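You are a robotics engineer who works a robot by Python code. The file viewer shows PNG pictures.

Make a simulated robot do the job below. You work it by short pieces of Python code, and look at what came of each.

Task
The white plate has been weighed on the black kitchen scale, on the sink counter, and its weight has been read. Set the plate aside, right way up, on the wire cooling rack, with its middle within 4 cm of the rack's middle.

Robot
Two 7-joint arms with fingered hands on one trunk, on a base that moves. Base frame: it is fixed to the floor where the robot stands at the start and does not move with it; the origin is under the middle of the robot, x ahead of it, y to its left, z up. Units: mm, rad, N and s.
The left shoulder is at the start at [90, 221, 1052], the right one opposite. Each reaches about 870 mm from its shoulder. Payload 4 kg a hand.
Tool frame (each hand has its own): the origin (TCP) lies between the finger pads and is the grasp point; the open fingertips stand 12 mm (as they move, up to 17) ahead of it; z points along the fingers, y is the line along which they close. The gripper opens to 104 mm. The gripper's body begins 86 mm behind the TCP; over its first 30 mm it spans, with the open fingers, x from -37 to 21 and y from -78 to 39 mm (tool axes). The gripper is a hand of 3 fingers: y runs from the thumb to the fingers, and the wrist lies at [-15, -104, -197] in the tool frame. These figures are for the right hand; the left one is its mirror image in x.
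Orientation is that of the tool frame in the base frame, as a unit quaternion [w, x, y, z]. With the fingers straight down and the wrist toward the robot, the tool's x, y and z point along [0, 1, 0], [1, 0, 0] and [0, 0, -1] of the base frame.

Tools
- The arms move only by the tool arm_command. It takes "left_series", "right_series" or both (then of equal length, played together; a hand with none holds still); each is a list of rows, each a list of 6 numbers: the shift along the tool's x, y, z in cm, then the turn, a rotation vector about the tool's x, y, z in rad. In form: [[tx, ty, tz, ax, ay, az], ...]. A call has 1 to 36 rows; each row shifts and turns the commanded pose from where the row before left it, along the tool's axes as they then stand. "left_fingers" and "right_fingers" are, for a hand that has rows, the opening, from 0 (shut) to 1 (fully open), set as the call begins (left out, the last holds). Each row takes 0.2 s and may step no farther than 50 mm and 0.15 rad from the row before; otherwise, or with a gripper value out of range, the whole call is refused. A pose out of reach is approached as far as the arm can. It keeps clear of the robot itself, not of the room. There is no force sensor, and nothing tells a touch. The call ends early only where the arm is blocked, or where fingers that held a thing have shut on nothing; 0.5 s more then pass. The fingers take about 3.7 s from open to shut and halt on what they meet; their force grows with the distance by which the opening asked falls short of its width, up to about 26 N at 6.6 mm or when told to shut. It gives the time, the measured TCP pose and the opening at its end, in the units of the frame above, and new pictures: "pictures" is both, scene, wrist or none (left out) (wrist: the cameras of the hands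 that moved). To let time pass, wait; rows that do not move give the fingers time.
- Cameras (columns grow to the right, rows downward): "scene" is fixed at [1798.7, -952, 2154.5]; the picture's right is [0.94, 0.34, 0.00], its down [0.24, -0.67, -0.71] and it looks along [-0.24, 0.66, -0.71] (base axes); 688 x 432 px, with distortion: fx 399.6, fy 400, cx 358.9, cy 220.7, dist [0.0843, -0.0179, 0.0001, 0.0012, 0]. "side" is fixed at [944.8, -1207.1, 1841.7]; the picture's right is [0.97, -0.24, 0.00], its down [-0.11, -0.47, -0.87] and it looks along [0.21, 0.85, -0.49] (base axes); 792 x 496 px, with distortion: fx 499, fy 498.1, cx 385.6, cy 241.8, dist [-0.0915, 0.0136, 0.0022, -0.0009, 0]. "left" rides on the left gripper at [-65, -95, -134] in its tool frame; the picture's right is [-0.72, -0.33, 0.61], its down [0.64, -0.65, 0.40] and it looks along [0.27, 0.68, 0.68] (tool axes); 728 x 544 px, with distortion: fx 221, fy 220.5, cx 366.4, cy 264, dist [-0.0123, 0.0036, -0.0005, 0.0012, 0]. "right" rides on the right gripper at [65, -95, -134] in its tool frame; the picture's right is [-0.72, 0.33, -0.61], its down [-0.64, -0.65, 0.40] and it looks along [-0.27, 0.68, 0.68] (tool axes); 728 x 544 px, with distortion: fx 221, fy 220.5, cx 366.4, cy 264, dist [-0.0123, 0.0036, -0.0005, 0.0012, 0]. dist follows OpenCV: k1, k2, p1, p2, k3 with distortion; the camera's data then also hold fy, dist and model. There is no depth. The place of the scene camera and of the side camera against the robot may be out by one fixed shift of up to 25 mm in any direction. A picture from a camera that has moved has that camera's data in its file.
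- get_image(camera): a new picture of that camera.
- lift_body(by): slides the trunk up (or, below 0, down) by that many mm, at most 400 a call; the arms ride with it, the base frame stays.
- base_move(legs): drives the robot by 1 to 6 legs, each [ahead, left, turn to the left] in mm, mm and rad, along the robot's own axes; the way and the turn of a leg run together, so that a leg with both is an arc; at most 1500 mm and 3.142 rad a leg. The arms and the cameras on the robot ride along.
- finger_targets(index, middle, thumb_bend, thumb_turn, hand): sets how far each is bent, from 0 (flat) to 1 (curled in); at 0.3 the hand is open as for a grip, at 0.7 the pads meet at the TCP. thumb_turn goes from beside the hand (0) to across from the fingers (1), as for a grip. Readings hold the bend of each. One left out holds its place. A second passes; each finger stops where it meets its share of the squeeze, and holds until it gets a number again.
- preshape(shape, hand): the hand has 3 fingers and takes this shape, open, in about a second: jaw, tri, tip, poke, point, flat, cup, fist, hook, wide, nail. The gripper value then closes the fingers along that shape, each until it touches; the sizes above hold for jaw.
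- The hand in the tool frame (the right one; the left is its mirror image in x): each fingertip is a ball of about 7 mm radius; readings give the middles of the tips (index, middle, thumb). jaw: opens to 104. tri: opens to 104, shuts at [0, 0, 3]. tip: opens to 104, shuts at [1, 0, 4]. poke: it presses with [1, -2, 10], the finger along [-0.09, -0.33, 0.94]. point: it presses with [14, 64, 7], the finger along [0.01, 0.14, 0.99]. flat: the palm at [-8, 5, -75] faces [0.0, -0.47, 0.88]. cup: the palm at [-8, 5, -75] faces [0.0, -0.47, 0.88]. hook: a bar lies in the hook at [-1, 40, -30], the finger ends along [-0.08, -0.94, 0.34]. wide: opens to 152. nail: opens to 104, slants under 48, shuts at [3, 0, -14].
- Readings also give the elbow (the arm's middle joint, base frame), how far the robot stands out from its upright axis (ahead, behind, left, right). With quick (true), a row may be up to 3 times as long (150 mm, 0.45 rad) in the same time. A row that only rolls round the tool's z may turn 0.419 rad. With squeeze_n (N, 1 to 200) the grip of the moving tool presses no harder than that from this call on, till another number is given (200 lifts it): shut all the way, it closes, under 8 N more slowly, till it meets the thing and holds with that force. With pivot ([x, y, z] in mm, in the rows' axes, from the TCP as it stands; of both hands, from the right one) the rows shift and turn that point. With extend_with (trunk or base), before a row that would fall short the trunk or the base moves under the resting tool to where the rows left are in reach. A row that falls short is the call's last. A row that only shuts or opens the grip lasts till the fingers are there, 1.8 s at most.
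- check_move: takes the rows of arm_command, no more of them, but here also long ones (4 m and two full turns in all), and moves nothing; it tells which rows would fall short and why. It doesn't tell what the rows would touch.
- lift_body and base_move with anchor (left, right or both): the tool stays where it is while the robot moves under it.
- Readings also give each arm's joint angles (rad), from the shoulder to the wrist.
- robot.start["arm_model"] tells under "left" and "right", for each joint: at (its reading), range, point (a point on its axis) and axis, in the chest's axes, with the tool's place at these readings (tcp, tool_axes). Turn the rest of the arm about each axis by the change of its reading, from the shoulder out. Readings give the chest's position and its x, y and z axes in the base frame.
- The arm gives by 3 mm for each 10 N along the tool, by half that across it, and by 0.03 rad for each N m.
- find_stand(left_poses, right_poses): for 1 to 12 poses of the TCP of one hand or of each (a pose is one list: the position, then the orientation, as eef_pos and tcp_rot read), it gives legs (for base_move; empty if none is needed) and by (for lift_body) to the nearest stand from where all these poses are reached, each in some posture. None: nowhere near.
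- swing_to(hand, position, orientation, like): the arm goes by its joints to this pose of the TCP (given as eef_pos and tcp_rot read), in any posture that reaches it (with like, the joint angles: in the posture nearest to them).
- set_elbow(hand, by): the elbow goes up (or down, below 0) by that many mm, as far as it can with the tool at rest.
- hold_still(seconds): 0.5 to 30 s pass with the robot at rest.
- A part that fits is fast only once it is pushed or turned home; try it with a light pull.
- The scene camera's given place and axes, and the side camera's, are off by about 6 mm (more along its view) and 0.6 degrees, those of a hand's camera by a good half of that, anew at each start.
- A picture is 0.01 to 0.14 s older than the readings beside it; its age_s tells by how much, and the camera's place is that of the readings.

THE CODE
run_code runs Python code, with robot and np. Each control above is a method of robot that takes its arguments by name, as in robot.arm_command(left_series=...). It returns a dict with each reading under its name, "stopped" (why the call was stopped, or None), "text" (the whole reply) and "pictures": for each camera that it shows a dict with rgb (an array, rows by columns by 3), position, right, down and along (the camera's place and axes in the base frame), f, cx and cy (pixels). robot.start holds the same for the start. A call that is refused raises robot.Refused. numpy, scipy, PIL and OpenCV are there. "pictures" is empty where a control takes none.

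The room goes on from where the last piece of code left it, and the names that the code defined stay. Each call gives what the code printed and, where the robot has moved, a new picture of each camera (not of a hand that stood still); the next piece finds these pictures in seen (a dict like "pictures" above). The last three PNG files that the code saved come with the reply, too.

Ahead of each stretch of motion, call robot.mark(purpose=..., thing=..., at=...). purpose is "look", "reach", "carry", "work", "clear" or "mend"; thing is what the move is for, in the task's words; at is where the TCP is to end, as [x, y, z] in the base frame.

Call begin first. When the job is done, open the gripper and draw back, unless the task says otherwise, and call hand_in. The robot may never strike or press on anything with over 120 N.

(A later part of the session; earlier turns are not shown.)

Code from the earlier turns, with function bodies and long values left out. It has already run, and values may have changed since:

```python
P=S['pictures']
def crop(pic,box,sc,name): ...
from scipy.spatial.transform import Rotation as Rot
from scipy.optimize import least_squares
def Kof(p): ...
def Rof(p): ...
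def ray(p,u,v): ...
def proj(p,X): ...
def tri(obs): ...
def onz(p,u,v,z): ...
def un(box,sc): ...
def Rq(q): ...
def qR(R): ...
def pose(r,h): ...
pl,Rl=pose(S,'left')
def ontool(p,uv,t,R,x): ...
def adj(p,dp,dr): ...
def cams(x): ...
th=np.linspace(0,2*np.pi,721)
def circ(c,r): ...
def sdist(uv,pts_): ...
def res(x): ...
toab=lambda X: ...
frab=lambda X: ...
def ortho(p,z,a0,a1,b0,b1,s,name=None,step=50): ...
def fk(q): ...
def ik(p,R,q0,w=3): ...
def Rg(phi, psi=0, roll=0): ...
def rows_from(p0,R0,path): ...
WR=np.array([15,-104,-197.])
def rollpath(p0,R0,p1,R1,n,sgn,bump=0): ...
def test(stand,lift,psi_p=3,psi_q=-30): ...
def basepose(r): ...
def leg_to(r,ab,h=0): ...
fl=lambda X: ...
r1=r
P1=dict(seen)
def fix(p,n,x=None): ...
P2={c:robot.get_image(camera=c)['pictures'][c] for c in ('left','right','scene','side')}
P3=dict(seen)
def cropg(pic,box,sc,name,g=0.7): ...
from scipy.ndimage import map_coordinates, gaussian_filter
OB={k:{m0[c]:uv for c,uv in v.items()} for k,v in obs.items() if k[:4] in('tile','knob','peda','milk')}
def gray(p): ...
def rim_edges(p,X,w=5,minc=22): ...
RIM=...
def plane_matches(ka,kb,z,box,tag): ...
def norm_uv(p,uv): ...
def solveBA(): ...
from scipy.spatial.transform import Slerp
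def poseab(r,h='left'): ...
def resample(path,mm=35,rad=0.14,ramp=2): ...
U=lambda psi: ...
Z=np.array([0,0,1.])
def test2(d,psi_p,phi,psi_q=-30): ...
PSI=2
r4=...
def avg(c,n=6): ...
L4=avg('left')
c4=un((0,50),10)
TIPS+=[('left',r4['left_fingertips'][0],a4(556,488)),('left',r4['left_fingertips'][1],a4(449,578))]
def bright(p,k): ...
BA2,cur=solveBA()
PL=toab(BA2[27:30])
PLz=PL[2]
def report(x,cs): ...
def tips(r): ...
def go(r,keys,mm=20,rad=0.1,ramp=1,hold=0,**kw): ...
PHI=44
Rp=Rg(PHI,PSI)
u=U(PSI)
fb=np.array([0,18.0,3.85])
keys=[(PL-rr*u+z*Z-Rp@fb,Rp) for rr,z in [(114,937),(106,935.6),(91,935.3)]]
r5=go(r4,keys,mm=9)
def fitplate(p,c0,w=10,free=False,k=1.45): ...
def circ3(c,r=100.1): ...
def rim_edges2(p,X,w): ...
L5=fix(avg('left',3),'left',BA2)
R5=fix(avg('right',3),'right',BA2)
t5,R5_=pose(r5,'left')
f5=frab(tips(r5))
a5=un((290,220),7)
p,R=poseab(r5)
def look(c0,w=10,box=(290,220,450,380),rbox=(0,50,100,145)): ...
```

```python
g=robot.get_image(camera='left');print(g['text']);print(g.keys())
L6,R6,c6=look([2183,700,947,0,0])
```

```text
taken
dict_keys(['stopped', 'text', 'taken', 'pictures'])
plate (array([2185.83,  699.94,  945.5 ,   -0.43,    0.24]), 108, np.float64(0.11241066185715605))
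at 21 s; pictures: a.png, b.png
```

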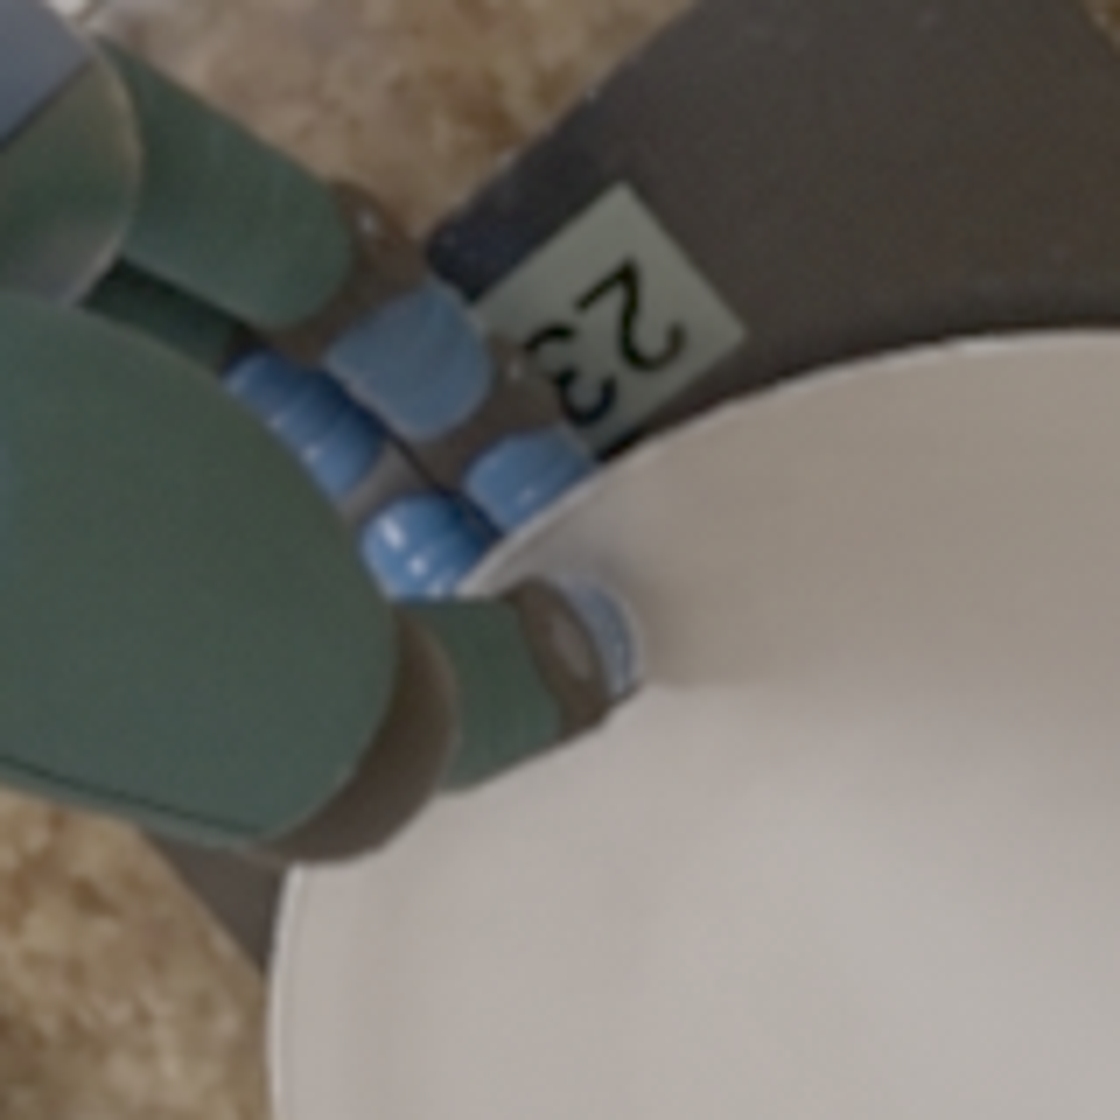

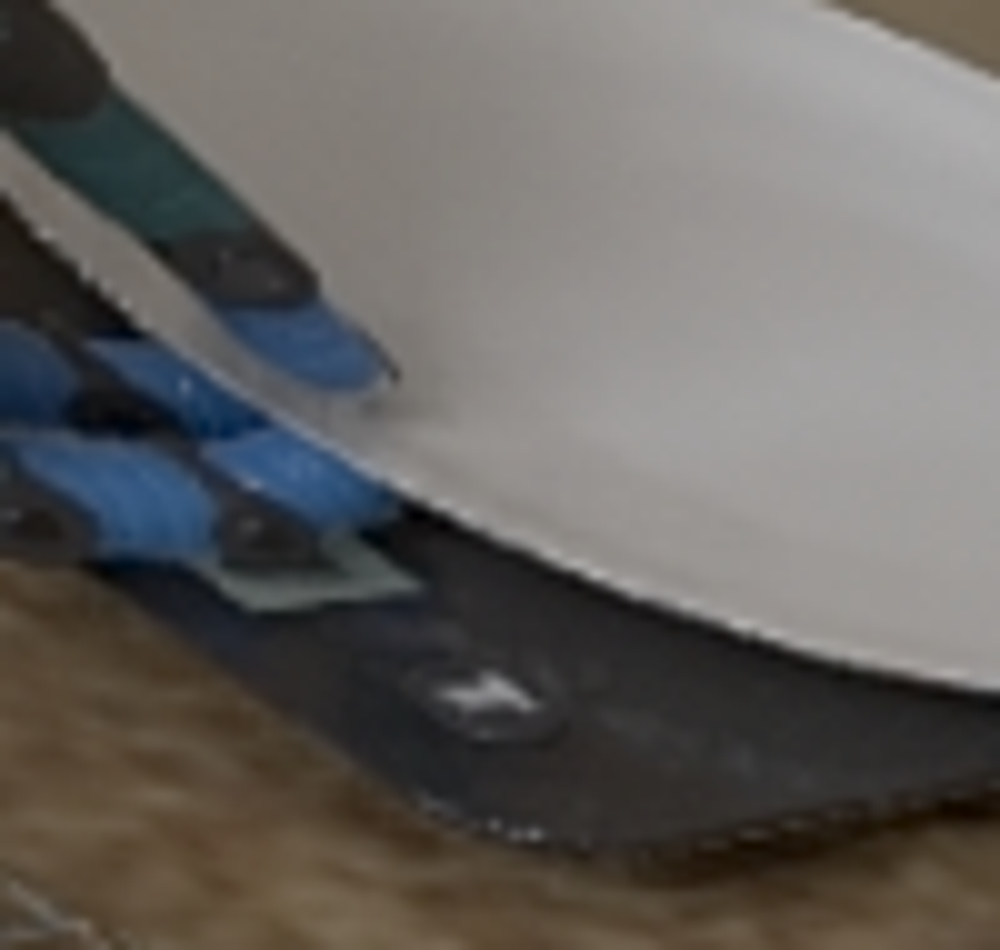

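```python
CMD=(keys[-1][0]+2*Z,Rp)
def mv(keys,mm=20,rad=0.1,ramp=1,hold=0,pre=0,**kw):
    global CMD
    p0,R0=CMD;path=resample([CMD]+keys,mm,rad,ramp) if keys else [];rows=[[0]*6]*pre+rows_from(p0,R0,path)+[[0]*6]*hold
    q=robot.arm_command(left_series=rows,**kw);p,R=poseab(q)
    if keys: CMD=(np.array(keys[-1][0],float),keys[-1][1])
    print('rows',len(rows),'stopped',q['stopped'],'t',q['time'],'tcp',p,'err',p-CMD[0],'rot err',np.degrees(Rot.from_matrix(R@CMD[1].T).as_rotvec()),'gap',q['left_finger_gap'])
    print(q['left_fingertips'],q['left_bend'],q['left_joint angles'],'elbow',toab(q['left_elbow']));print(tips(q));return q
ks=[(np.array([2094,696.5,957.5]),Rp),(np.array([2065,704.5,958]),Rp),(np.array([2042,706,957.5]),Rp),(np.array([2034.5,706,955.5]),Rp)]
robot.mark(purpose='work',thing='white plate',at=fl(ks[-1][0]))
r7=mv(ks,mm=12)
L7,R7,c7=look([2124,712,947,0,0.5])
```

```text
rows 7 stopped stopped in row 7 (left hand): the held thing left the tool; the commanded pose is now the measured one t 23.0 tcp [2033.74  703.43  954.1 ] err [-0.76 -2.57 -1.4 ] rot err [0.09 0.01 0.05] gap 0.1
[[-5.5, 8.7, 3.3], [10.9, 8.4, 3.6], [-0.7, -4.0, 3.1]] [0.68, 0.69, 0.7, 1.0] [1.052, 1.108, -0.901, 1.374, 1.368, -1.494, -2.66] elbow [1659.64  798.26 1152.3 ]
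[[2029.87  708.81  945.56]
 [2030.88  692.43  945.54]
 [2038.72  704.31  954.82]]
plate (array([2160.47,  699.77,  946.09,   -0.48,   -0.18]), 120, np.float64(0.10570086505000527))
at 23 s; pictures: scene, left, side, a.png, b.png
```

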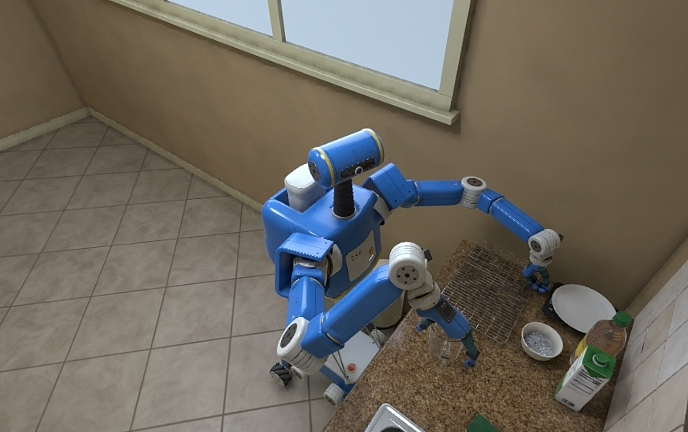

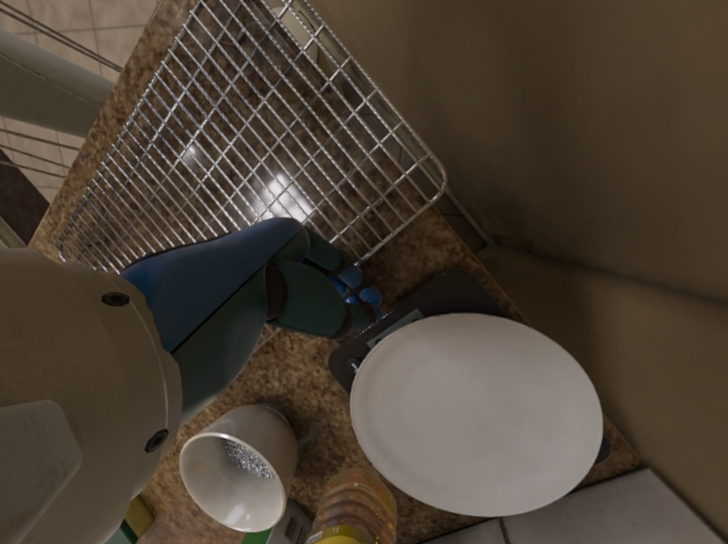

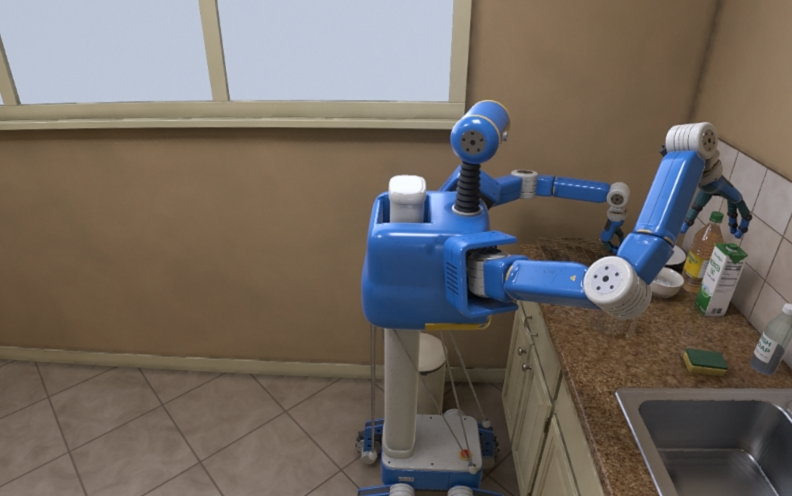

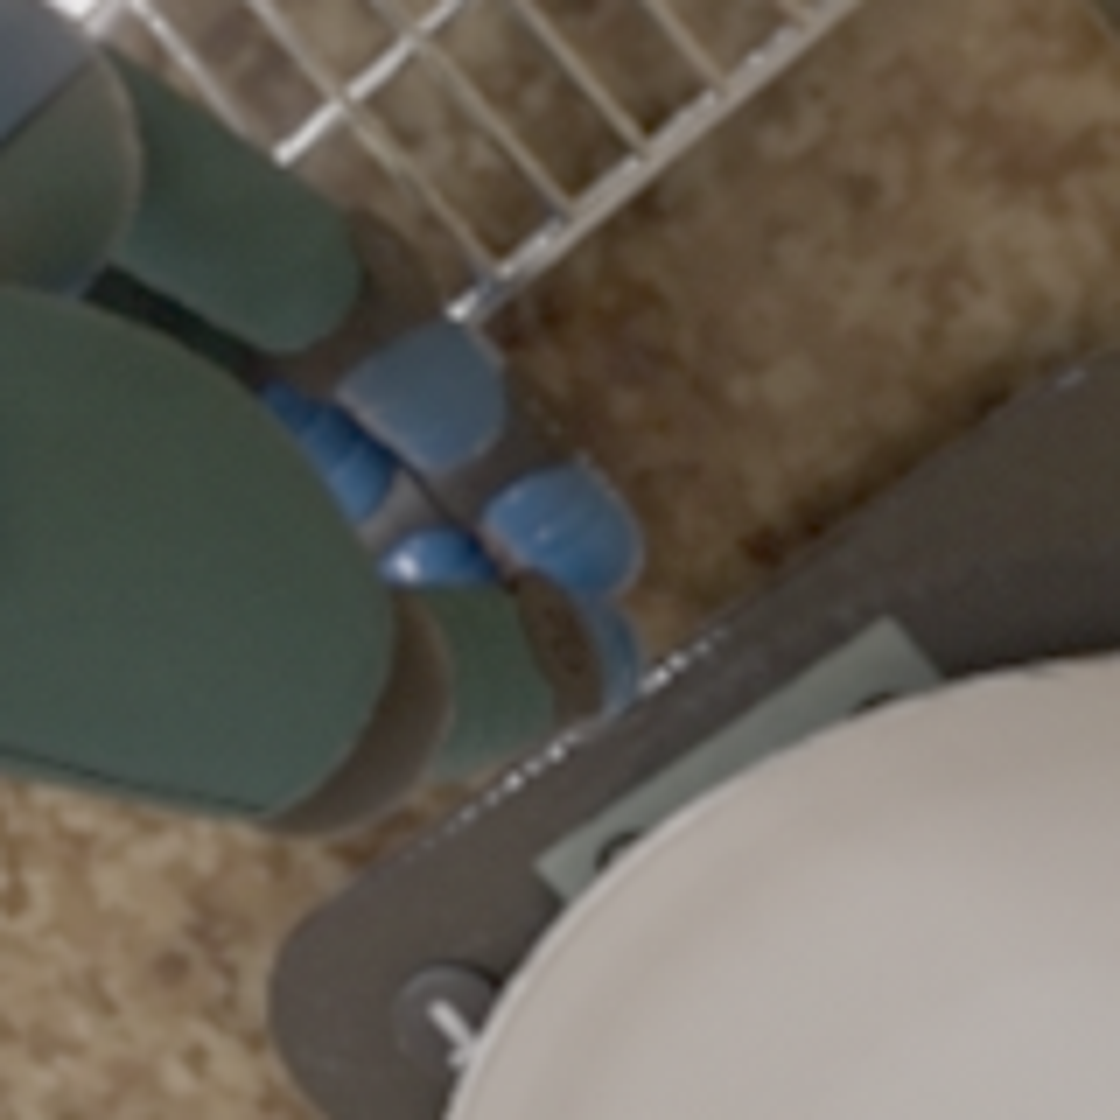

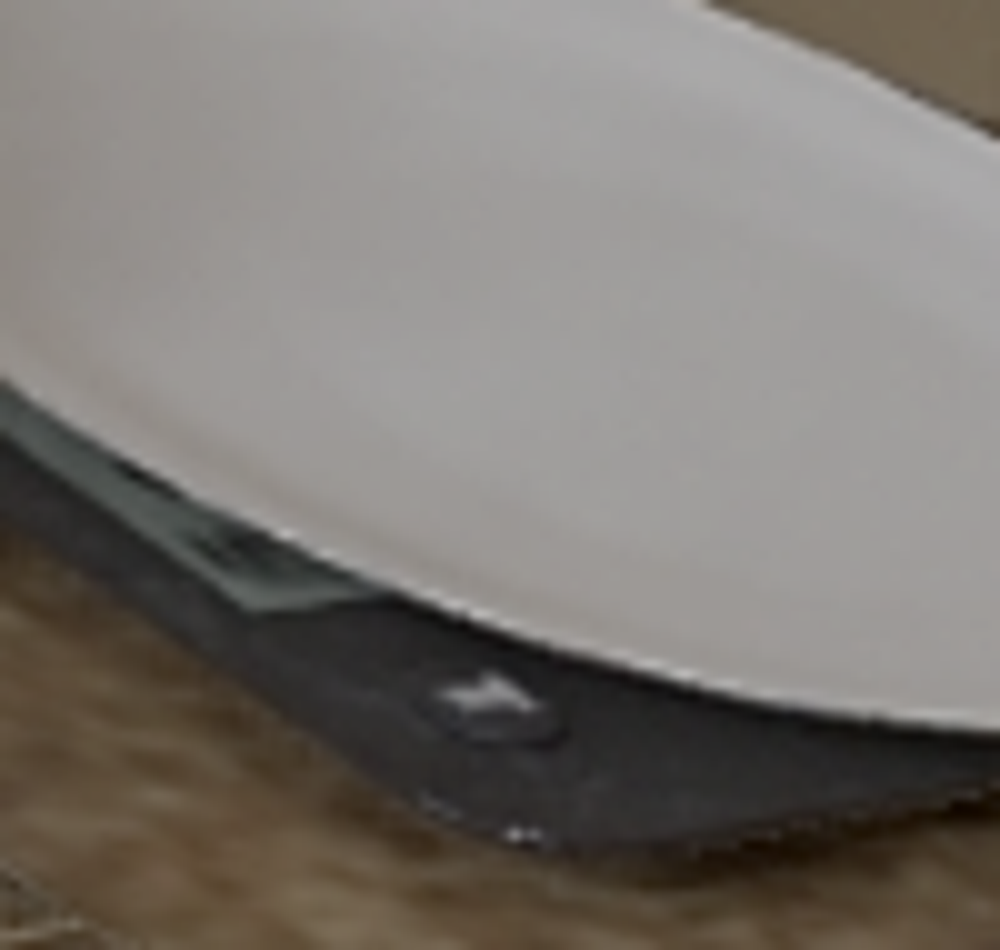

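```python
ZS=931.5
def top(r): return np.interp(r,[0,55,75,85,92,100],[4.8,4.8,10.5,14.5,18.5,20.5])
prof=np.c_[np.linspace(0,101,102),top(np.linspace(0,101,102))]
def seg(a,ra,b,rb,n=6,s0=0): return [(np.array(a)+(np.array(b)-a)*s,ra+(rb-ra)*s) for s in np.linspace(s0,1,n)]
mt=np.array([11,8,3.6])
body=seg(mt,7,[11,21.5,-5.5],7.8,3,0.75)+seg([11,21.5,-5.5],7.8,[11,37,-29],9)+seg([11,37,-29],9,[11,28,-80],13)+seg([-6,8,3.5],7,[-7.5,17,-11.5],7.5)+seg([-7.5,17,-11.5],7.5,[-10,28,-32],8.7)+seg([0,-5,3],7.5,[0,-20,-16],9)+seg([0,-20,-16],9,[0,-35,-50],14)
BP=np.array([b[0] for b in body]);BR=np.array([b[1] for b in body])
def clear(X,rad,c):
    X=np.atleast_2d(X);rz=np.c_[np.hypot(*(X[:,:2]-c[:2]).T),X[:,2]-ZS];d=np.linalg.norm(rz[:,None]-prof[None],axis=2).min(1)
    d=np.where((rz[:,0]<101)&(rz[:,1]<top(rz[:,0])),-d,d);return d-rad
pc=np.array([2160.5,699.8,0]);goal=np.array([2116,718,0.]);dv=(goal-pc)/np.linalg.norm(goal-pc)
tip=pc+66*dv+(ZS+top(68)+6.8)*Z;print(tip,clear(tip,7,pc))
SH=toab(r7['chest position'])+[87.3,220.5,15.5];p7,R7_=poseab(r7);out=[]
for phi in range(36,75,3):
    for psi in range(-10,50,5):
        for ro in range(-90,91,5):
            R=Rg(phi,psi)@Rot.from_euler('z',ro,degrees=True).as_matrix();t=tip-R@mt
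            cl=clear(t+BP@R.T,BR,pc).min();d=np.linalg.norm(t+R@WR-SH)
            if cl>1.0 and d<606: out.append((round(np.degrees(Rot.from_matrix(R@R7_.T).magnitude()),1),phi,psi,ro,round(cl,1),round(d)))
out.sort();print(np.array(out[:15]))
```

```text
[2099.41  724.78  946.8 ] [0.09]
[[ 71.6  51.   30.   90.    1.2 604. ]
 [ 71.6  60.   15.   80.    1.1 602. ]
 [ 72.7  57.   20.   85.    1.3 598. ]
 [ 74.2  57.   25.   90.    1.8 604. ]
 [ 74.3  54.   25.   90.    1.5 597. ]
 [ 74.5  51.   25.   90.    1.3 591. ]
 [ 74.7  63.    5.   75.    1.2 599. ]
 [ 75.2  60.   10.   80.    1.3 592. ]
 [ 75.7  63.   10.   80.    1.6 601. ]
 [ 76.1  54.   15.   85.    1.1 579. ]
 [ 76.2  57.   15.   85.    1.4 587. ]
 [ 76.4  60.   15.   85.    1.7 595. ]
 [ 76.7  63.   15.   85.    2.  604. ]
 [ 77.6  54.   20.   90.    1.7 584. ]
 [ 77.6  57.   20.   90.    1.9 591. ]]
at 23 s; pictures: none, as the robot has not moved
```

```python
sd1=fix(P1['side'],'side',BA2);t1,R1=pose(r1,'right');s1=un((480,230),11)
for n,uv,x in [('mid tip',(815,858),-11.7),('thumb tip',(178,795),0),('mid dip',(868,803),-19),('mid pip',(885,675),-21),('ind dip',(780,748),0),('ind pip',(752,632),0.5),('th ip',(242,727),-8)]:
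    print(n,ontool(sd1,s1(*uv),t1,R1,x))
def fingers(yt):
    # joints for a fingertip at y=yt, turned about the knuckle from the measured pose
    out=[]
    for x0,x1,m,tp,dip,pip in [(11,12,(28,-82),(16.4,3.3),(28,-7.5),(40.5,-35)),(-6,-10,(26,-80),(17.4,4.1),(26.5,-9.5),(35.5,-32))]:
        m=np.array(m,float);a=(yt-tp[0])/86;Rm=np.array([[np.cos(a),np.sin(a)],[-np.sin(a),np.cos(a)]]);f=lambda q:m+Rm@(np.array(q)-m)
        out+=seg([x0,*f(tp)],7,[x0,*f(dip)],7.6,4)+seg([x0,*f(dip)],7.6,[x1,*f(pip)],8.8,8)+seg([x1,*f(pip)],8.8,[x1,*m],12,8)
    return np.array([b[0] for b in out]),np.array([b[1] for b in out])
und=np.c_[np.linspace(0,101,203),np.interp(np.linspace(0,101,203),[0,56,75,85,92,101],[0,0,6,10,13.5,15.5])]
def ins_clear(a,z,phi,ac,yt=15):
    FP,FR=fingers(yt);R=Rg(phi,0);X=np.array([a,0,z])+(FP-[0,yt,3.7])@R.T
    rz=np.c_[np.hypot(X[:,0]-ac,X[:,1]),X[:,2]-ZS];d=np.linalg.norm(rz[:,None]-und[None],axis=2).min(1);d=np.where((rz[:,0]<101)&(rz[:,1]>np.interp(rz[:,0],*und.T)),-d,d)
    rk=np.hypot(np.maximum(X[:,0]-2001,0),np.maximum(X[:,2]-931,0));s=np.hypot(np.maximum(2051-X[:,0],0),np.maximum(X[:,2]-ZS,0))
    return np.array([(d-FR).min(),(rk-FR).min(),(s-FR).min()])
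for ac in (2114,2119,2124):
    print(ac)
    for a in (2005,2012,2020,2028,2035,2042):
        b=max(((ins_clear(a,z,phi,ac)[:2].min(),z,phi) for z in np.arange(924,944,.5) for phi in range(38,62,3)))
        print('  ',a,np.array(b),ins_clear(a,b[1],b[2],ac))
```

```text
mid tip [-11.7   62.8    4.72]
thumb tip [ -0.   -57.03   2.4 ]
mid dip [-19.    67.92 -13.53]
mid pip [-21.    65.3  -43.79]
ind dip [ -0.    56.02 -12.26]
ind pip [  0.5   46.54 -38.17]
th ip [ -8.   -48.55 -19.34]
2114
   2005 [  3.2 941.   59. ] [ 3.2   3.65 39.93]
   2012 [  1.7 938.   59. ] [ 1.7   2.13 32.5 ]
   2020 [  0.63 936.    56.  ] [ 0.63  0.65 24.28]
   2028 [  0.54 933.    53.  ] [ 0.6   0.54 16.01]
   2035 [  0.09 925.5   59.  ] [0.09 0.19 8.98]
   2042 [ -0.26 927.5   50.  ] [-0.26 -0.24  1.96]
2119
   2005 [  6.  943.5  53. ] [ 6.62  6.   40.48]
   2012 [  3.13 939.    59.  ] [ 3.17  3.13 32.67]
   2020 [  1.82 936.5   59.  ] [ 1.82  1.96 24.36]
   2028 [  2.17 932.    59.  ] [ 2.41  2.17 15.99]
   2035 [  1.7 929.   56. ] [1.74 1.7  8.98]
   2042 [  1.14 924.5   56.  ] [1.34 1.14 1.98]
2124
   2005 [  6.  943.5  53. ] [11.48  6.   40.48]
   2012 [  5.49 941.5   59.  ] [ 5.49  5.63 33.21]
   2020 [  2.8 937.5  59. ] [ 2.8   2.91 24.53]
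   2028 [  3.2 933.5  59. ] [ 3.2   3.53 16.06]
   2035 [  3.28 929.    59.  ] [3.52 3.28 8.98]
   2042 [  2.73 924.5   59.  ] [2.73 3.03 1.98]
at 23 s; pictures: none, as the robot has not moved
```

```python
def fingers(yt):
    out=[]
    for x0,x1,m,tp,dip,pip in [(11,12,(28,-82),(16.4,3.3),(29,-9.5),(41,-36.5)),(-6,-10,(26,-80),(17.4,4.1),(23,-14),(31,-36))]:
        m=np.array(m,float);a=(yt-tp[0])/86;Rm=np.array([[np.cos(a),np.sin(a)],[-np.sin(a),np.cos(a)]]);f=lambda q:m+Rm@(np.array(q)-m)
        out+=seg([x0,*f(tp)],7,[x0,*f(dip)],7.6,5)+seg([x0,*f(dip)],7.6,[x1,*f(pip)],8.8,8)+seg([x1,*f(pip)],8.8,[x1,*m],12,8)
    return np.array([b[0] for b in out]),np.array([b[1] for b in out])
FPc={}
def ins_clear(a,z,phi,ac,ro=0,psi=0,yt=17):
    if yt not in FPc: FPc[yt]=fingers(yt)
    FP,FR=FPc[yt];R=Rg(phi,psi)@Rot.from_euler('z',ro,degrees=True).as_matrix();X=np.array([a,(a-ac)*np.tan(np.radians(psi)),z])+(FP-[0,yt,3.7])@R.T
    rz=np.c_[np.hypot(X[:,0]-ac,X[:,1]),X[:,2]-ZS];d=np.linalg.norm(rz[:,None]-und[None],axis=2).min(1);d=np.where((rz[:,0]<101)&(rz[:,1]>np.interp(rz[:,0],*und.T)),-d,d)
    rk=np.hypot(np.maximum(X[:,0]-2001,0),np.maximum(X[:,2]-931,0));s=np.hypot(np.maximum(2051-X[:,0],0),np.maximum(X[:,2]-ZS,0))
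    return np.array([(d-FR).min(),(rk-FR).min(),(s-FR).min()])
for ac,ro,psi in [(2121,0,0),(2121,-12,4),(2116,-12,4),(2121,-20,6)]:
    print(ac,ro,psi)
    for a in (2005,2012,2020,2028,2035,2041):
        b=max(((ins_clear(a,z,phi,ac,ro,psi)[:2].min(),z,phi) for z in np.arange(922,944,.5) for phi in range(38,62,3)))
        print('  ',a,np.array(b),ins_clear(a,b[1],b[2],ac,ro,psi))
Rz=lambda d:Rot.from_euler('z',d,degrees=True).as_matrix()
goal=np.array([2120,716,0.]);dv=(goal-pc)/np.linalg.norm(goal-pc);dist=np.linalg.norm(goal-pc)
Rh=Rg(57,15)@Rz(85);tip0=pc+62*dv+(ZS+15.2)*Z;tip1=tip0+dv*(dist+7)
def blend(Ra,Rb,s): return Slerp([0,1],Rot.from_matrix([Ra,Rb]))(np.clip(s,0,1)).as_matrix()
def bez(P_,s):
    P_=[np.array(p,float) for p in P_]
    while len(P_)>1:P_=[a+(b-a)*s for a,b in zip(P_,P_[1:])]
    return P_[0]
CMD=(p7,R7_);m7=p7+R7_@mt
over=[]
for s in np.linspace(0,1,41)[1:]:
    R=blend(R7_,Rh,s/0.85);over.append((bez([m7,m7+45*Z,tip0+40*Z,tip0],s)-R@mt,R))
print('clear on the way',np.array([clear(p+BP@R.T,BR,pc).min() for p,R in over]).round(0))
chk=resample([CMD]+over,20,0.14,1)+[(tip1-Rh@mt,Rh),(np.array([2010,715,975]),blend(Rh,Rg(48,4)@Rz(-12),0.5)),(np.array([2008,708,960]),Rg(48,4)@Rz(-12)),(np.array([2052,712,942]),Rg(48,4)@Rz(-12)),(np.array([2040,712,965]),Rg(22,4)),(np.array([2040,712,985]),Rg(-8,4))]
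print(robot.check_move(left_series=rows_from(*CMD,chk))['text'],len(chk),tip0,tip1)
```

```text
2121 0 0
   2005 [  5.93 943.5   50.  ] [ 8.4   5.93 40.25]
   2012 [  3.99 939.5   59.  ] [ 4.17  3.99 32.58]
   2020 [  1.68 935.5   59.  ] [ 1.68  1.9  24.04]
   2028 [  0.55 931.    56.  ] [ 0.55  0.66 15.81]
   2035 [ -0.15 924.    59.  ] [-0.01 -0.15  8.82]
   2041 [ -0.84 922.    56.  ] [-0.84 -0.77  2.81]
2121 -12 4
   2005 [  4.86 943.5   59.  ] [ 7.14  4.86 38.49]
   2012 [  3.54 937.5   59.  ] [ 3.67  3.54 30.21]
   2020 [  3.15 934.5   59.  ] [ 3.26  3.15 21.8 ]
   2028 [  2.39 928.5   59.  ] [ 2.39  2.57 13.46]
   2035 [  1.99 923.    59.  ] [2.07 1.99 6.46]
   2041 [  1.3 923.   53. ] [1.51 1.3  0.62]
2116 -12 4
   2005 [  3.09 942.    38.  ] [ 3.09  3.27 38.83]
   2012 [  2.36 936.    59.  ] [ 2.76  2.36 29.94]
   2020 [  1.44 934.5   53.  ] [ 1.56  1.44 21.99]
   2028 [  0.66 928.    56.  ] [ 0.66  0.9  13.53]
   2035 [  0.29 923.    56.  ] [0.45 0.29 6.53]
   2041 [ -0.34 924.    50.  ] [-0.34  0.08  0.7 ]
2121 -20 6
   2005 [  4.28 943.5   59.  ] [ 6.11  4.28 37.22]
   2012 [  2.46 937.5   59.  ] [ 2.46  2.79 28.83]
   2020 [  3.64 933.    59.  ] [ 3.64  3.94 20.13]
   2028 [  3.9 927.   59. ] [ 4.2   3.9  11.87]
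   2035 [  3.6 922.   59. ] [3.6  3.86 4.87]
   2041 [  3.08 922.    53.  ] [ 3.09  3.08 -0.88]
clear on the way [13. 14. 15. 16. 17. 18. 19. 19. 19. 20. 20. 21. 22. 22. 22. 22. 21. 21. 20. 20. 20. 20. 20. 20. 20. 20. 20. 19. 19. 18. 18. 17. 17. 16. 14. 12. 10.  8.  6.  3.]
left hand would fall short: row 5, 6, 7, 8, 9, 10, 11, 12, 13, 14 (row 5: joint 7 at its end (1 is at the shoulder); short by 5.0 mm and 0.052 rad; another posture of the arm reaches the last pose; with extend_with the robot looks for a place from which the rows are in reach)
left fingertips at the last pose, as now bent (base frame): [[2164.0, 111.0, 977.0], [2160.0, 95.0, 978.0], [2160.0, 106.0, 989.0]] 18 [2102.93  722.83  946.7 ] [2055.94  741.63  946.7 ]
at 23 s; pictures: scene, side
```

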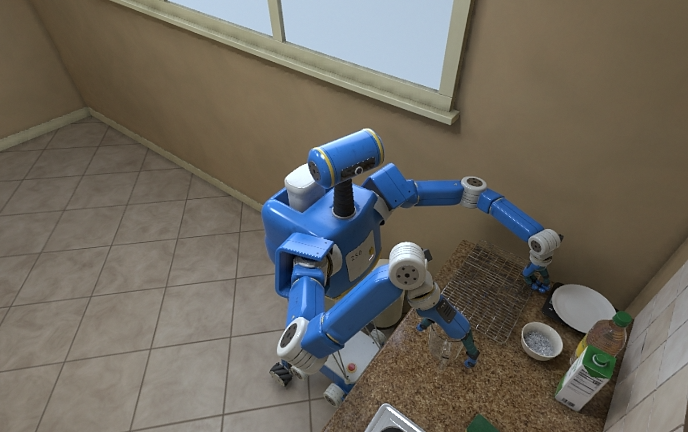

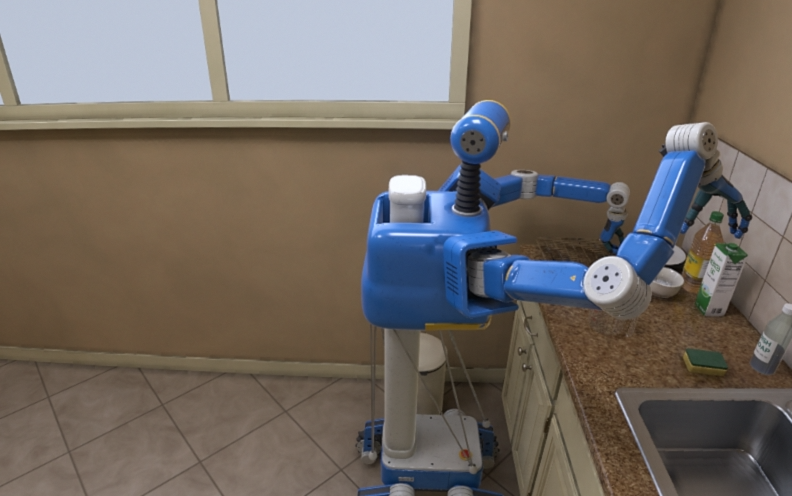

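```python
FP,FR=fingers(8.6);it=FP[21].copy();print(it)
tb=seg([0,-5,3],7.5,[0,-20,-16],9)+seg([0,-20,-16],9,[0,-35,-50],14)
keep=np.ones(len(FP),bool);keep[21:24]=False
BP=np.r_[FP[keep],[b[0] for b in tb]];BR=np.r_[FR[keep],[b[1] for b in tb]]
tip=pc+67*dv+(ZS+top(69)+6.8)*Z;out=[]
for phi in range(36,75,3):
    for psi in range(-30,50,5):
        for ro in range(-90,1,5):
            R=Rg(phi,psi)@Rz(ro);t=tip-R@it
            cl=clear(t+BP@R.T,BR,pc).min();d=np.linalg.norm(t+R@WR-SH)
            if cl>1.0 and d<612: out.append((round(np.degrees(Rot.from_matrix(R@R7_.T).magnitude()),1),phi,psi,ro,round(cl,1),round(d)))
out.sort()
ch=toab(r7['chest position']);q7=np.array(r7['left_joint angles'])
for o_ in out[:14]:
    R=Rg(o_[1],o_[2])@Rz(o_[3]);print(np.array(o_),*ik(tip-5*dv-R@it-ch,R,q7))
```

```text
[-6.    8.85  2.78]
[ 44.2  45.   25.  -25.    1.2 606. ] [ 1.17  0.86 -0.84  0.82  1.4  -1.37 -2.25] 0.06303739590780202
[ 44.3  45.   30.  -20.    1.3 609. ] [ 1.2   0.84 -0.87  0.8   1.35 -1.39 -2.22] 0.07204643493872577
[ 44.5  45.   20.  -30.    1.2 605. ] [ 1.15  0.88 -0.8   0.83  1.45 -1.35 -2.3 ] 0.05983217122124478
[ 45.1  45.   15.  -35.    1.3 607. ] [ 1.13  0.89 -0.77  0.82  1.5  -1.34 -2.36] 0.06253301887027377
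[ 46.   45.   10.  -40.    1.5 610. ] [ 1.12  0.89 -0.74  0.79  1.56 -1.34 -2.43] 0.0724667910608371
[ 48.8  45.   30.  -25.    1.7 605. ] [ 1.17  0.86 -0.84  0.84  1.37 -1.36 -2.15] 0.05799630447608571
[ 48.9  45.   25.  -30.    1.7 603. ] [ 1.14  0.88 -0.81  0.86  1.42 -1.33 -2.19] 0.051116629670277094
[ 49.1  45.   35.  -20.    1.8 609. ] [ 1.21  0.83 -0.87  0.8   1.33 -1.38 -2.12] 0.07017245325884212
[ 49.3  45.   20.  -35.    1.7 602. ] [ 1.12  0.9  -0.78  0.86  1.47 -1.31 -2.24] 0.048685060005594735
[ 50.   45.   15.  -40.    1.8 604. ] [ 1.1   0.91 -0.74  0.84  1.53 -1.31 -2.3 ] 0.05142584186748277
[ 50.9  45.   10.  -45.    2.1 608. ] [ 1.09  0.9  -0.71  0.8   1.59 -1.31 -2.37] 0.0609594285885078
[ 53.4  45.   30.  -30.    2.2 600. ] [ 1.14  0.88 -0.81  0.88  1.39 -1.32 -2.08] 0.04742025016008554
[ 53.5  45.   35.  -25.    2.3 604. ] [ 1.18  0.86 -0.85  0.84  1.34 -1.35 -2.05] 0.05626098005898558
[ 53.6  45.   25.  -35.    2.2 599. ] [ 1.11  0.9  -0.78  0.89  1.44 -1.29 -2.13] 0.04184473422703116
at 23 s; pictures: none, as the robot has not moved
```

```python
Rh=Rg(45,18)@Rz(-40);it=np.array([-5.7,8.5,3.4]);tip0=pc+64*dv+(ZS+15.8)*Z
m7=p7+R7_@it;over=[]
for s in np.linspace(0,1,41)[1:]:
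    R=blend(R7_,Rh,s/0.85);over.append((bez([m7,m7+36*Z+[10,0,0],tip0+30*Z+[-12,0,0],tip0],s)-R@it,R))
print('clear on the way',np.array([clear(p+np.r_[FP,BP]@R.T,np.r_[FR,BR],pc).min() for p,R in over]).round(0))
Ri=Rg(52,5)@Rz(-16)
chk=resample([CMD]+over,20,0.14,1)+[(tip0+50*dv-Rh@it,Rh),(np.array([2020,715,980]),blend(Rh,Ri,0.5)),(np.array([2012,706,960]),Ri),(np.array([2052,710,938]),Ri),(np.array([2040,712,965]),Rg(22,4)),(np.array([2040,712,985]),Rg(-8,4))]
c=robot.check_move(left_series=rows_from(*CMD,chk));print(c['text'])
if 'every row is in reach' in c['text']:
    robot.mark(purpose='mend',thing='white plate',at=fl(over[-1][0]))
    r8=mv(over,mm=18,rad=0.14);print(tip0)
    L8,R8,c8=look([2160.5,699.8,946.5,0,0])
```

```text
clear on the way [13. 13. 13. 13. 14. 14. 15. 15. 14. 14. 14. 14. 13. 13. 12. 12. 12. 12. 12. 12. 13. 13. 13. 13. 13. 13. 13. 13. 13. 13. 13. 12. 11. 10.  9.  8.  6.  5.  3.  1.]
every row is in reach
left fingertips at the last pose, as now bent (base frame): [[2164.0, 111.0, 977.0], [2160.0, 95.0, 978.0], [2160.0, 106.0, 989.0]]
rows 9 stopped None t 25.4 tcp [2104.39  726.52  958.6 ] err [-0.9   0.42  1.7 ] rot err [ 0.04  0.35 -0.18] gap 0.1
[[-6.4, 7.0, 3.9], [10.8, 5.7, 2.9], [0.0, -2.0, 2.7]] [0.7, 0.71, 0.7, 1.0] [1.075, 0.934, -0.716, 0.908, 1.499, -1.306, -2.217] elbow [1693.13  760.27 1134.8 ]
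[[2100.46  725.7   949.16]
 [2111.73  716.34  958.32]
 [2106.84  728.66  957.76]]
[2101.08  723.57  947.3 ]
plate (array([2160.31,  698.76,  947.01,   -0.27,   -0.25]), 81, np.float64(0.09569150703646545))
at 25 s; pictures: scene, left, side, a.png, b.png
```

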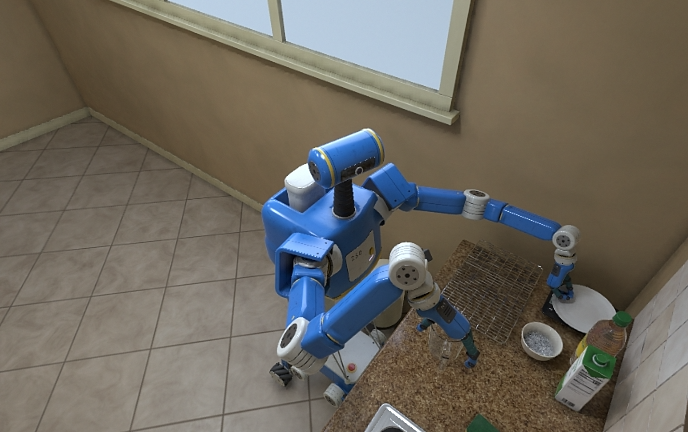

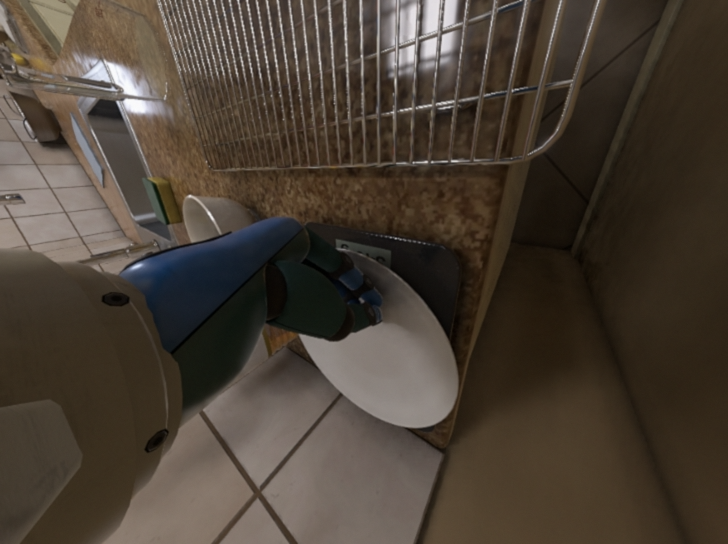

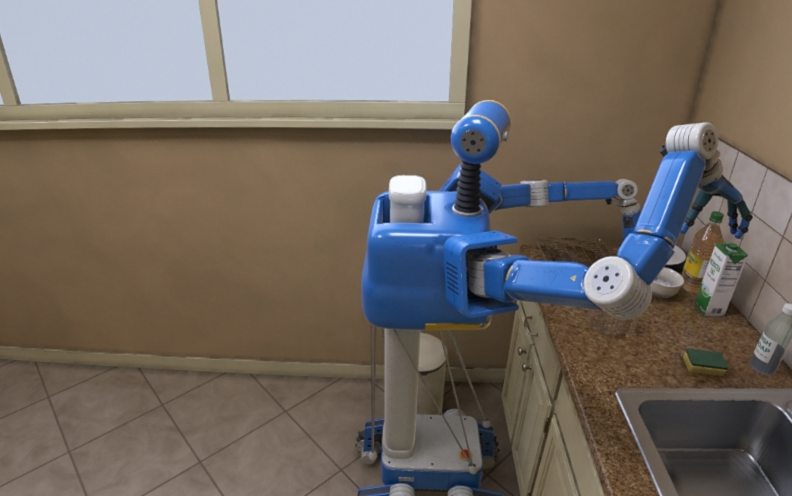

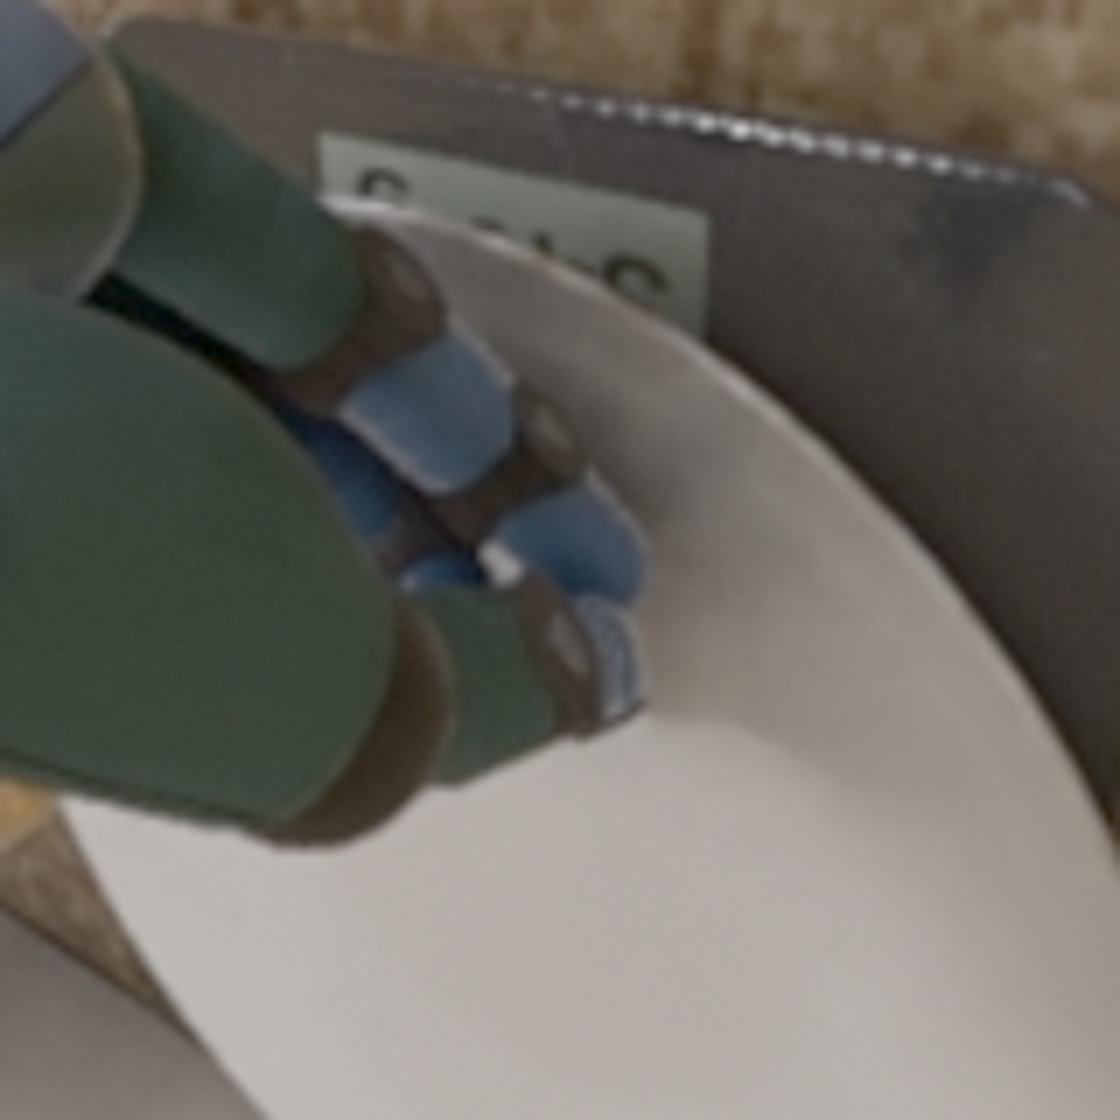

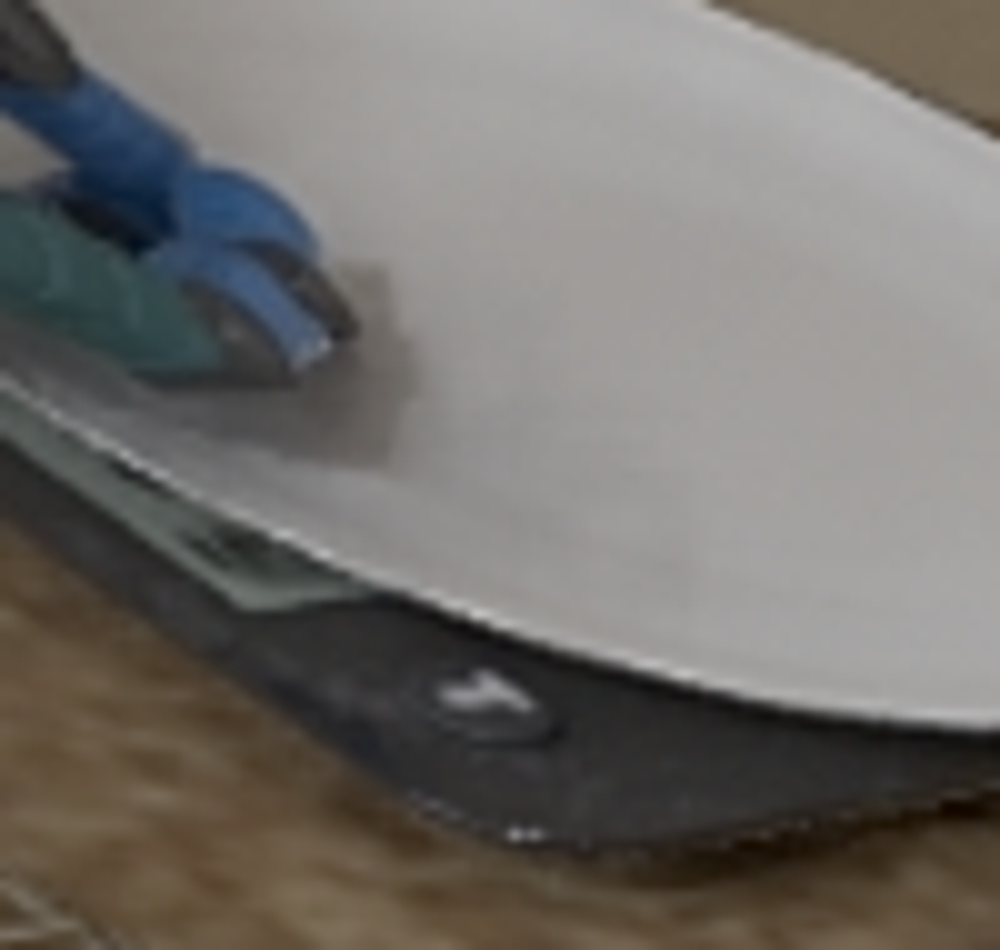

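```python
raw8=avg('left',3)
def unfix(p):
    x=BA2;R=Rot.from_rotvec(-x[15:18]/1000).as_matrix()@Rof(p);q=dict(p);q['right'],q['down'],q['along']=R;q['position']=p['position']-R.T@x[12:15];return q
LV={'l1':P1['left'],'l2':P2['left'],'l3':P3['left'],'l4':L4,'l5':unfix(L5),'l7':unfix(L7),'l8':raw8}
LO={k:{c:uv for c,uv in OB[k].items() if c in LV} for k in('dFR','dFL','dBL','T','tile0')}
LO['dFR'].update(l7=a5(533,864),l8=a5(319,131));LO['dFL'].update(l5=a5(633,197),l7=a5(889,616),l8=a5(710,214))
c4_=[*PL[:2],PLz,0,0]
LR={'l1':(0,RIM['l1']),'l2':(0,RIM['l2']),'l3':(0,RIM['l3']),'l4':(0,rim_edges2(cur['l4'],circ3(np.array(c4_)),2)),'l5':(1,rim_edges2(L5,circ3(np.array([2181.8,699.4,947.05,-.41,-.2])),2)),'l7':(2,rim_edges2(L7,circ3(c7),2)),'l8':(2,rim_edges2(L8,circ3(c8),2))}
def lba(wt):
    vk=list(LV);ks=list(LO);nv=len(vk)
    def res(x):
        cs={k:adj(adj(LV[k],x[:3],x[3:6]/1000),x[14+6*j:17+6*j],x[17+6*j:20+6*j]/1000) for j,k in enumerate(vk)}
        r=[x[:3]/3,x[3:6]/6,(x[14:14+6*nv].reshape(-1,6)/[.5,.5,.5,1.5,1.5,1.5]).ravel()];XX=x[14+6*nv:].reshape(-1,3)
        for j,k in enumerate(ks):
            for c,uv in LO[k].items(): r.append((proj(cs[c],XX[j])[0]-uv)/0.4)
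        for c,(i,e) in LR.items(): r.append(sdist(proj(cs[c],circ(frab([x[8+2*i],x[9+2*i],x[6]]),x[7])),e)/1.0)
        for n,X,uv in TIPS:
            if n=='left': r.append(wt*(proj(adj(P['left'],x[:3],x[3:6]/1000),pl+Rl@np.array(X))[0]-uv))
        return np.concatenate(r)
    X0=np.array([tri([(fix(LV[c],'left',BA2),uv) for c,uv in LO[k].items()])[0] for k in ks])
    o=least_squares(res,np.r_[BA2[12:18],947.5,100,2178.6,699.7,2181.8,699.5,2160.4,699.5,np.zeros(6*nv),X0.ravel()],loss='soft_l1',max_nfev=30)
    print(o.cost,o.x[:14]);print(toab(o.x[14+6*nv:].reshape(-1,3)));print(o.x[14:14+6*nv].reshape(-1,6));print('tips',o.fun[-10:]/wt);return o.x
xl=lba(0.01)
```

```text
16.454792028144368 [   0.62   -0.92   -2.23   -5.1   -12.68    1.9   945.98  100.49 2180.48  697.79 2183.73  698.28 2162.43  698.94]
[[2063.12  667.69  926.55]
 [2063.5   728.66  926.27]
 [2087.69  728.9   928.47]
 [2077.37  643.61  929.23]
 [2317.07  798.79 1347.19]]
[[-0.21  0.08  0.01  0.94  1.25  1.49]
 [ 0.06 -0.15 -0.11 -0.77 -0.04 -0.79]
 [ 0.02  0.03  0.04  0.3  -0.21 -0.17]
 [-0.02  0.27  0.15  0.27 -0.26  0.06]
 [ 0.02  0.03  0.31 -0.61  0.22  0.16]
 [ 0.   -0.09 -0.61 -0.27 -0.57 -0.26]
 [ 0.14 -0.18 -0.01 -0.08 -0.5  -0.04]]
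tips [-0.18 -0.99 -0.32 -1.86 -3.23 -6.16  0.92 -1.39 -0.64 -2.01]
at 25 s; pictures: none, as the robot has not moved
```

```python
ZS=928.5
pA=CMD[0]-4*Z+2*dv;pB=pA+43*dv
robot.mark(purpose='work',thing='white plate',at=fl(pB))
r9=mv([(pA,Rh),(pB,Rh)],mm=8)
L9,R9,c9=look([*(pc+36*dv)[:2],947,0,0],w=14)
```

```text
rows 7 stopped None t 27.3 tcp [2063.72  743.94  952.2 ] err [ 0.21  1.14 -0.7 ] rot err [-0.05  0.23 -0.28] gap 0.1
[[-6.8, 6.3, 3.2], [10.8, 5.7, 2.9], [0.4, -4.4, 2.0]] [0.7, 0.71, 0.7, 1.0] [0.944, 1.079, -0.695, 1.148, 1.55, -1.278, -2.142] elbow [1655.02  801.91 1130.  ]
[[2059.29  743.75  943.45]
 [2071.04  733.75  951.95]
 [2066.75  747.56  953.34]]
plate (array([2123.62,  711.23,  947.  ,   -0.23,   -0.2 ]), 85, np.float64(0.10136407198048594))
at 27 s; pictures: scene, left, side, a.png, b.png
```

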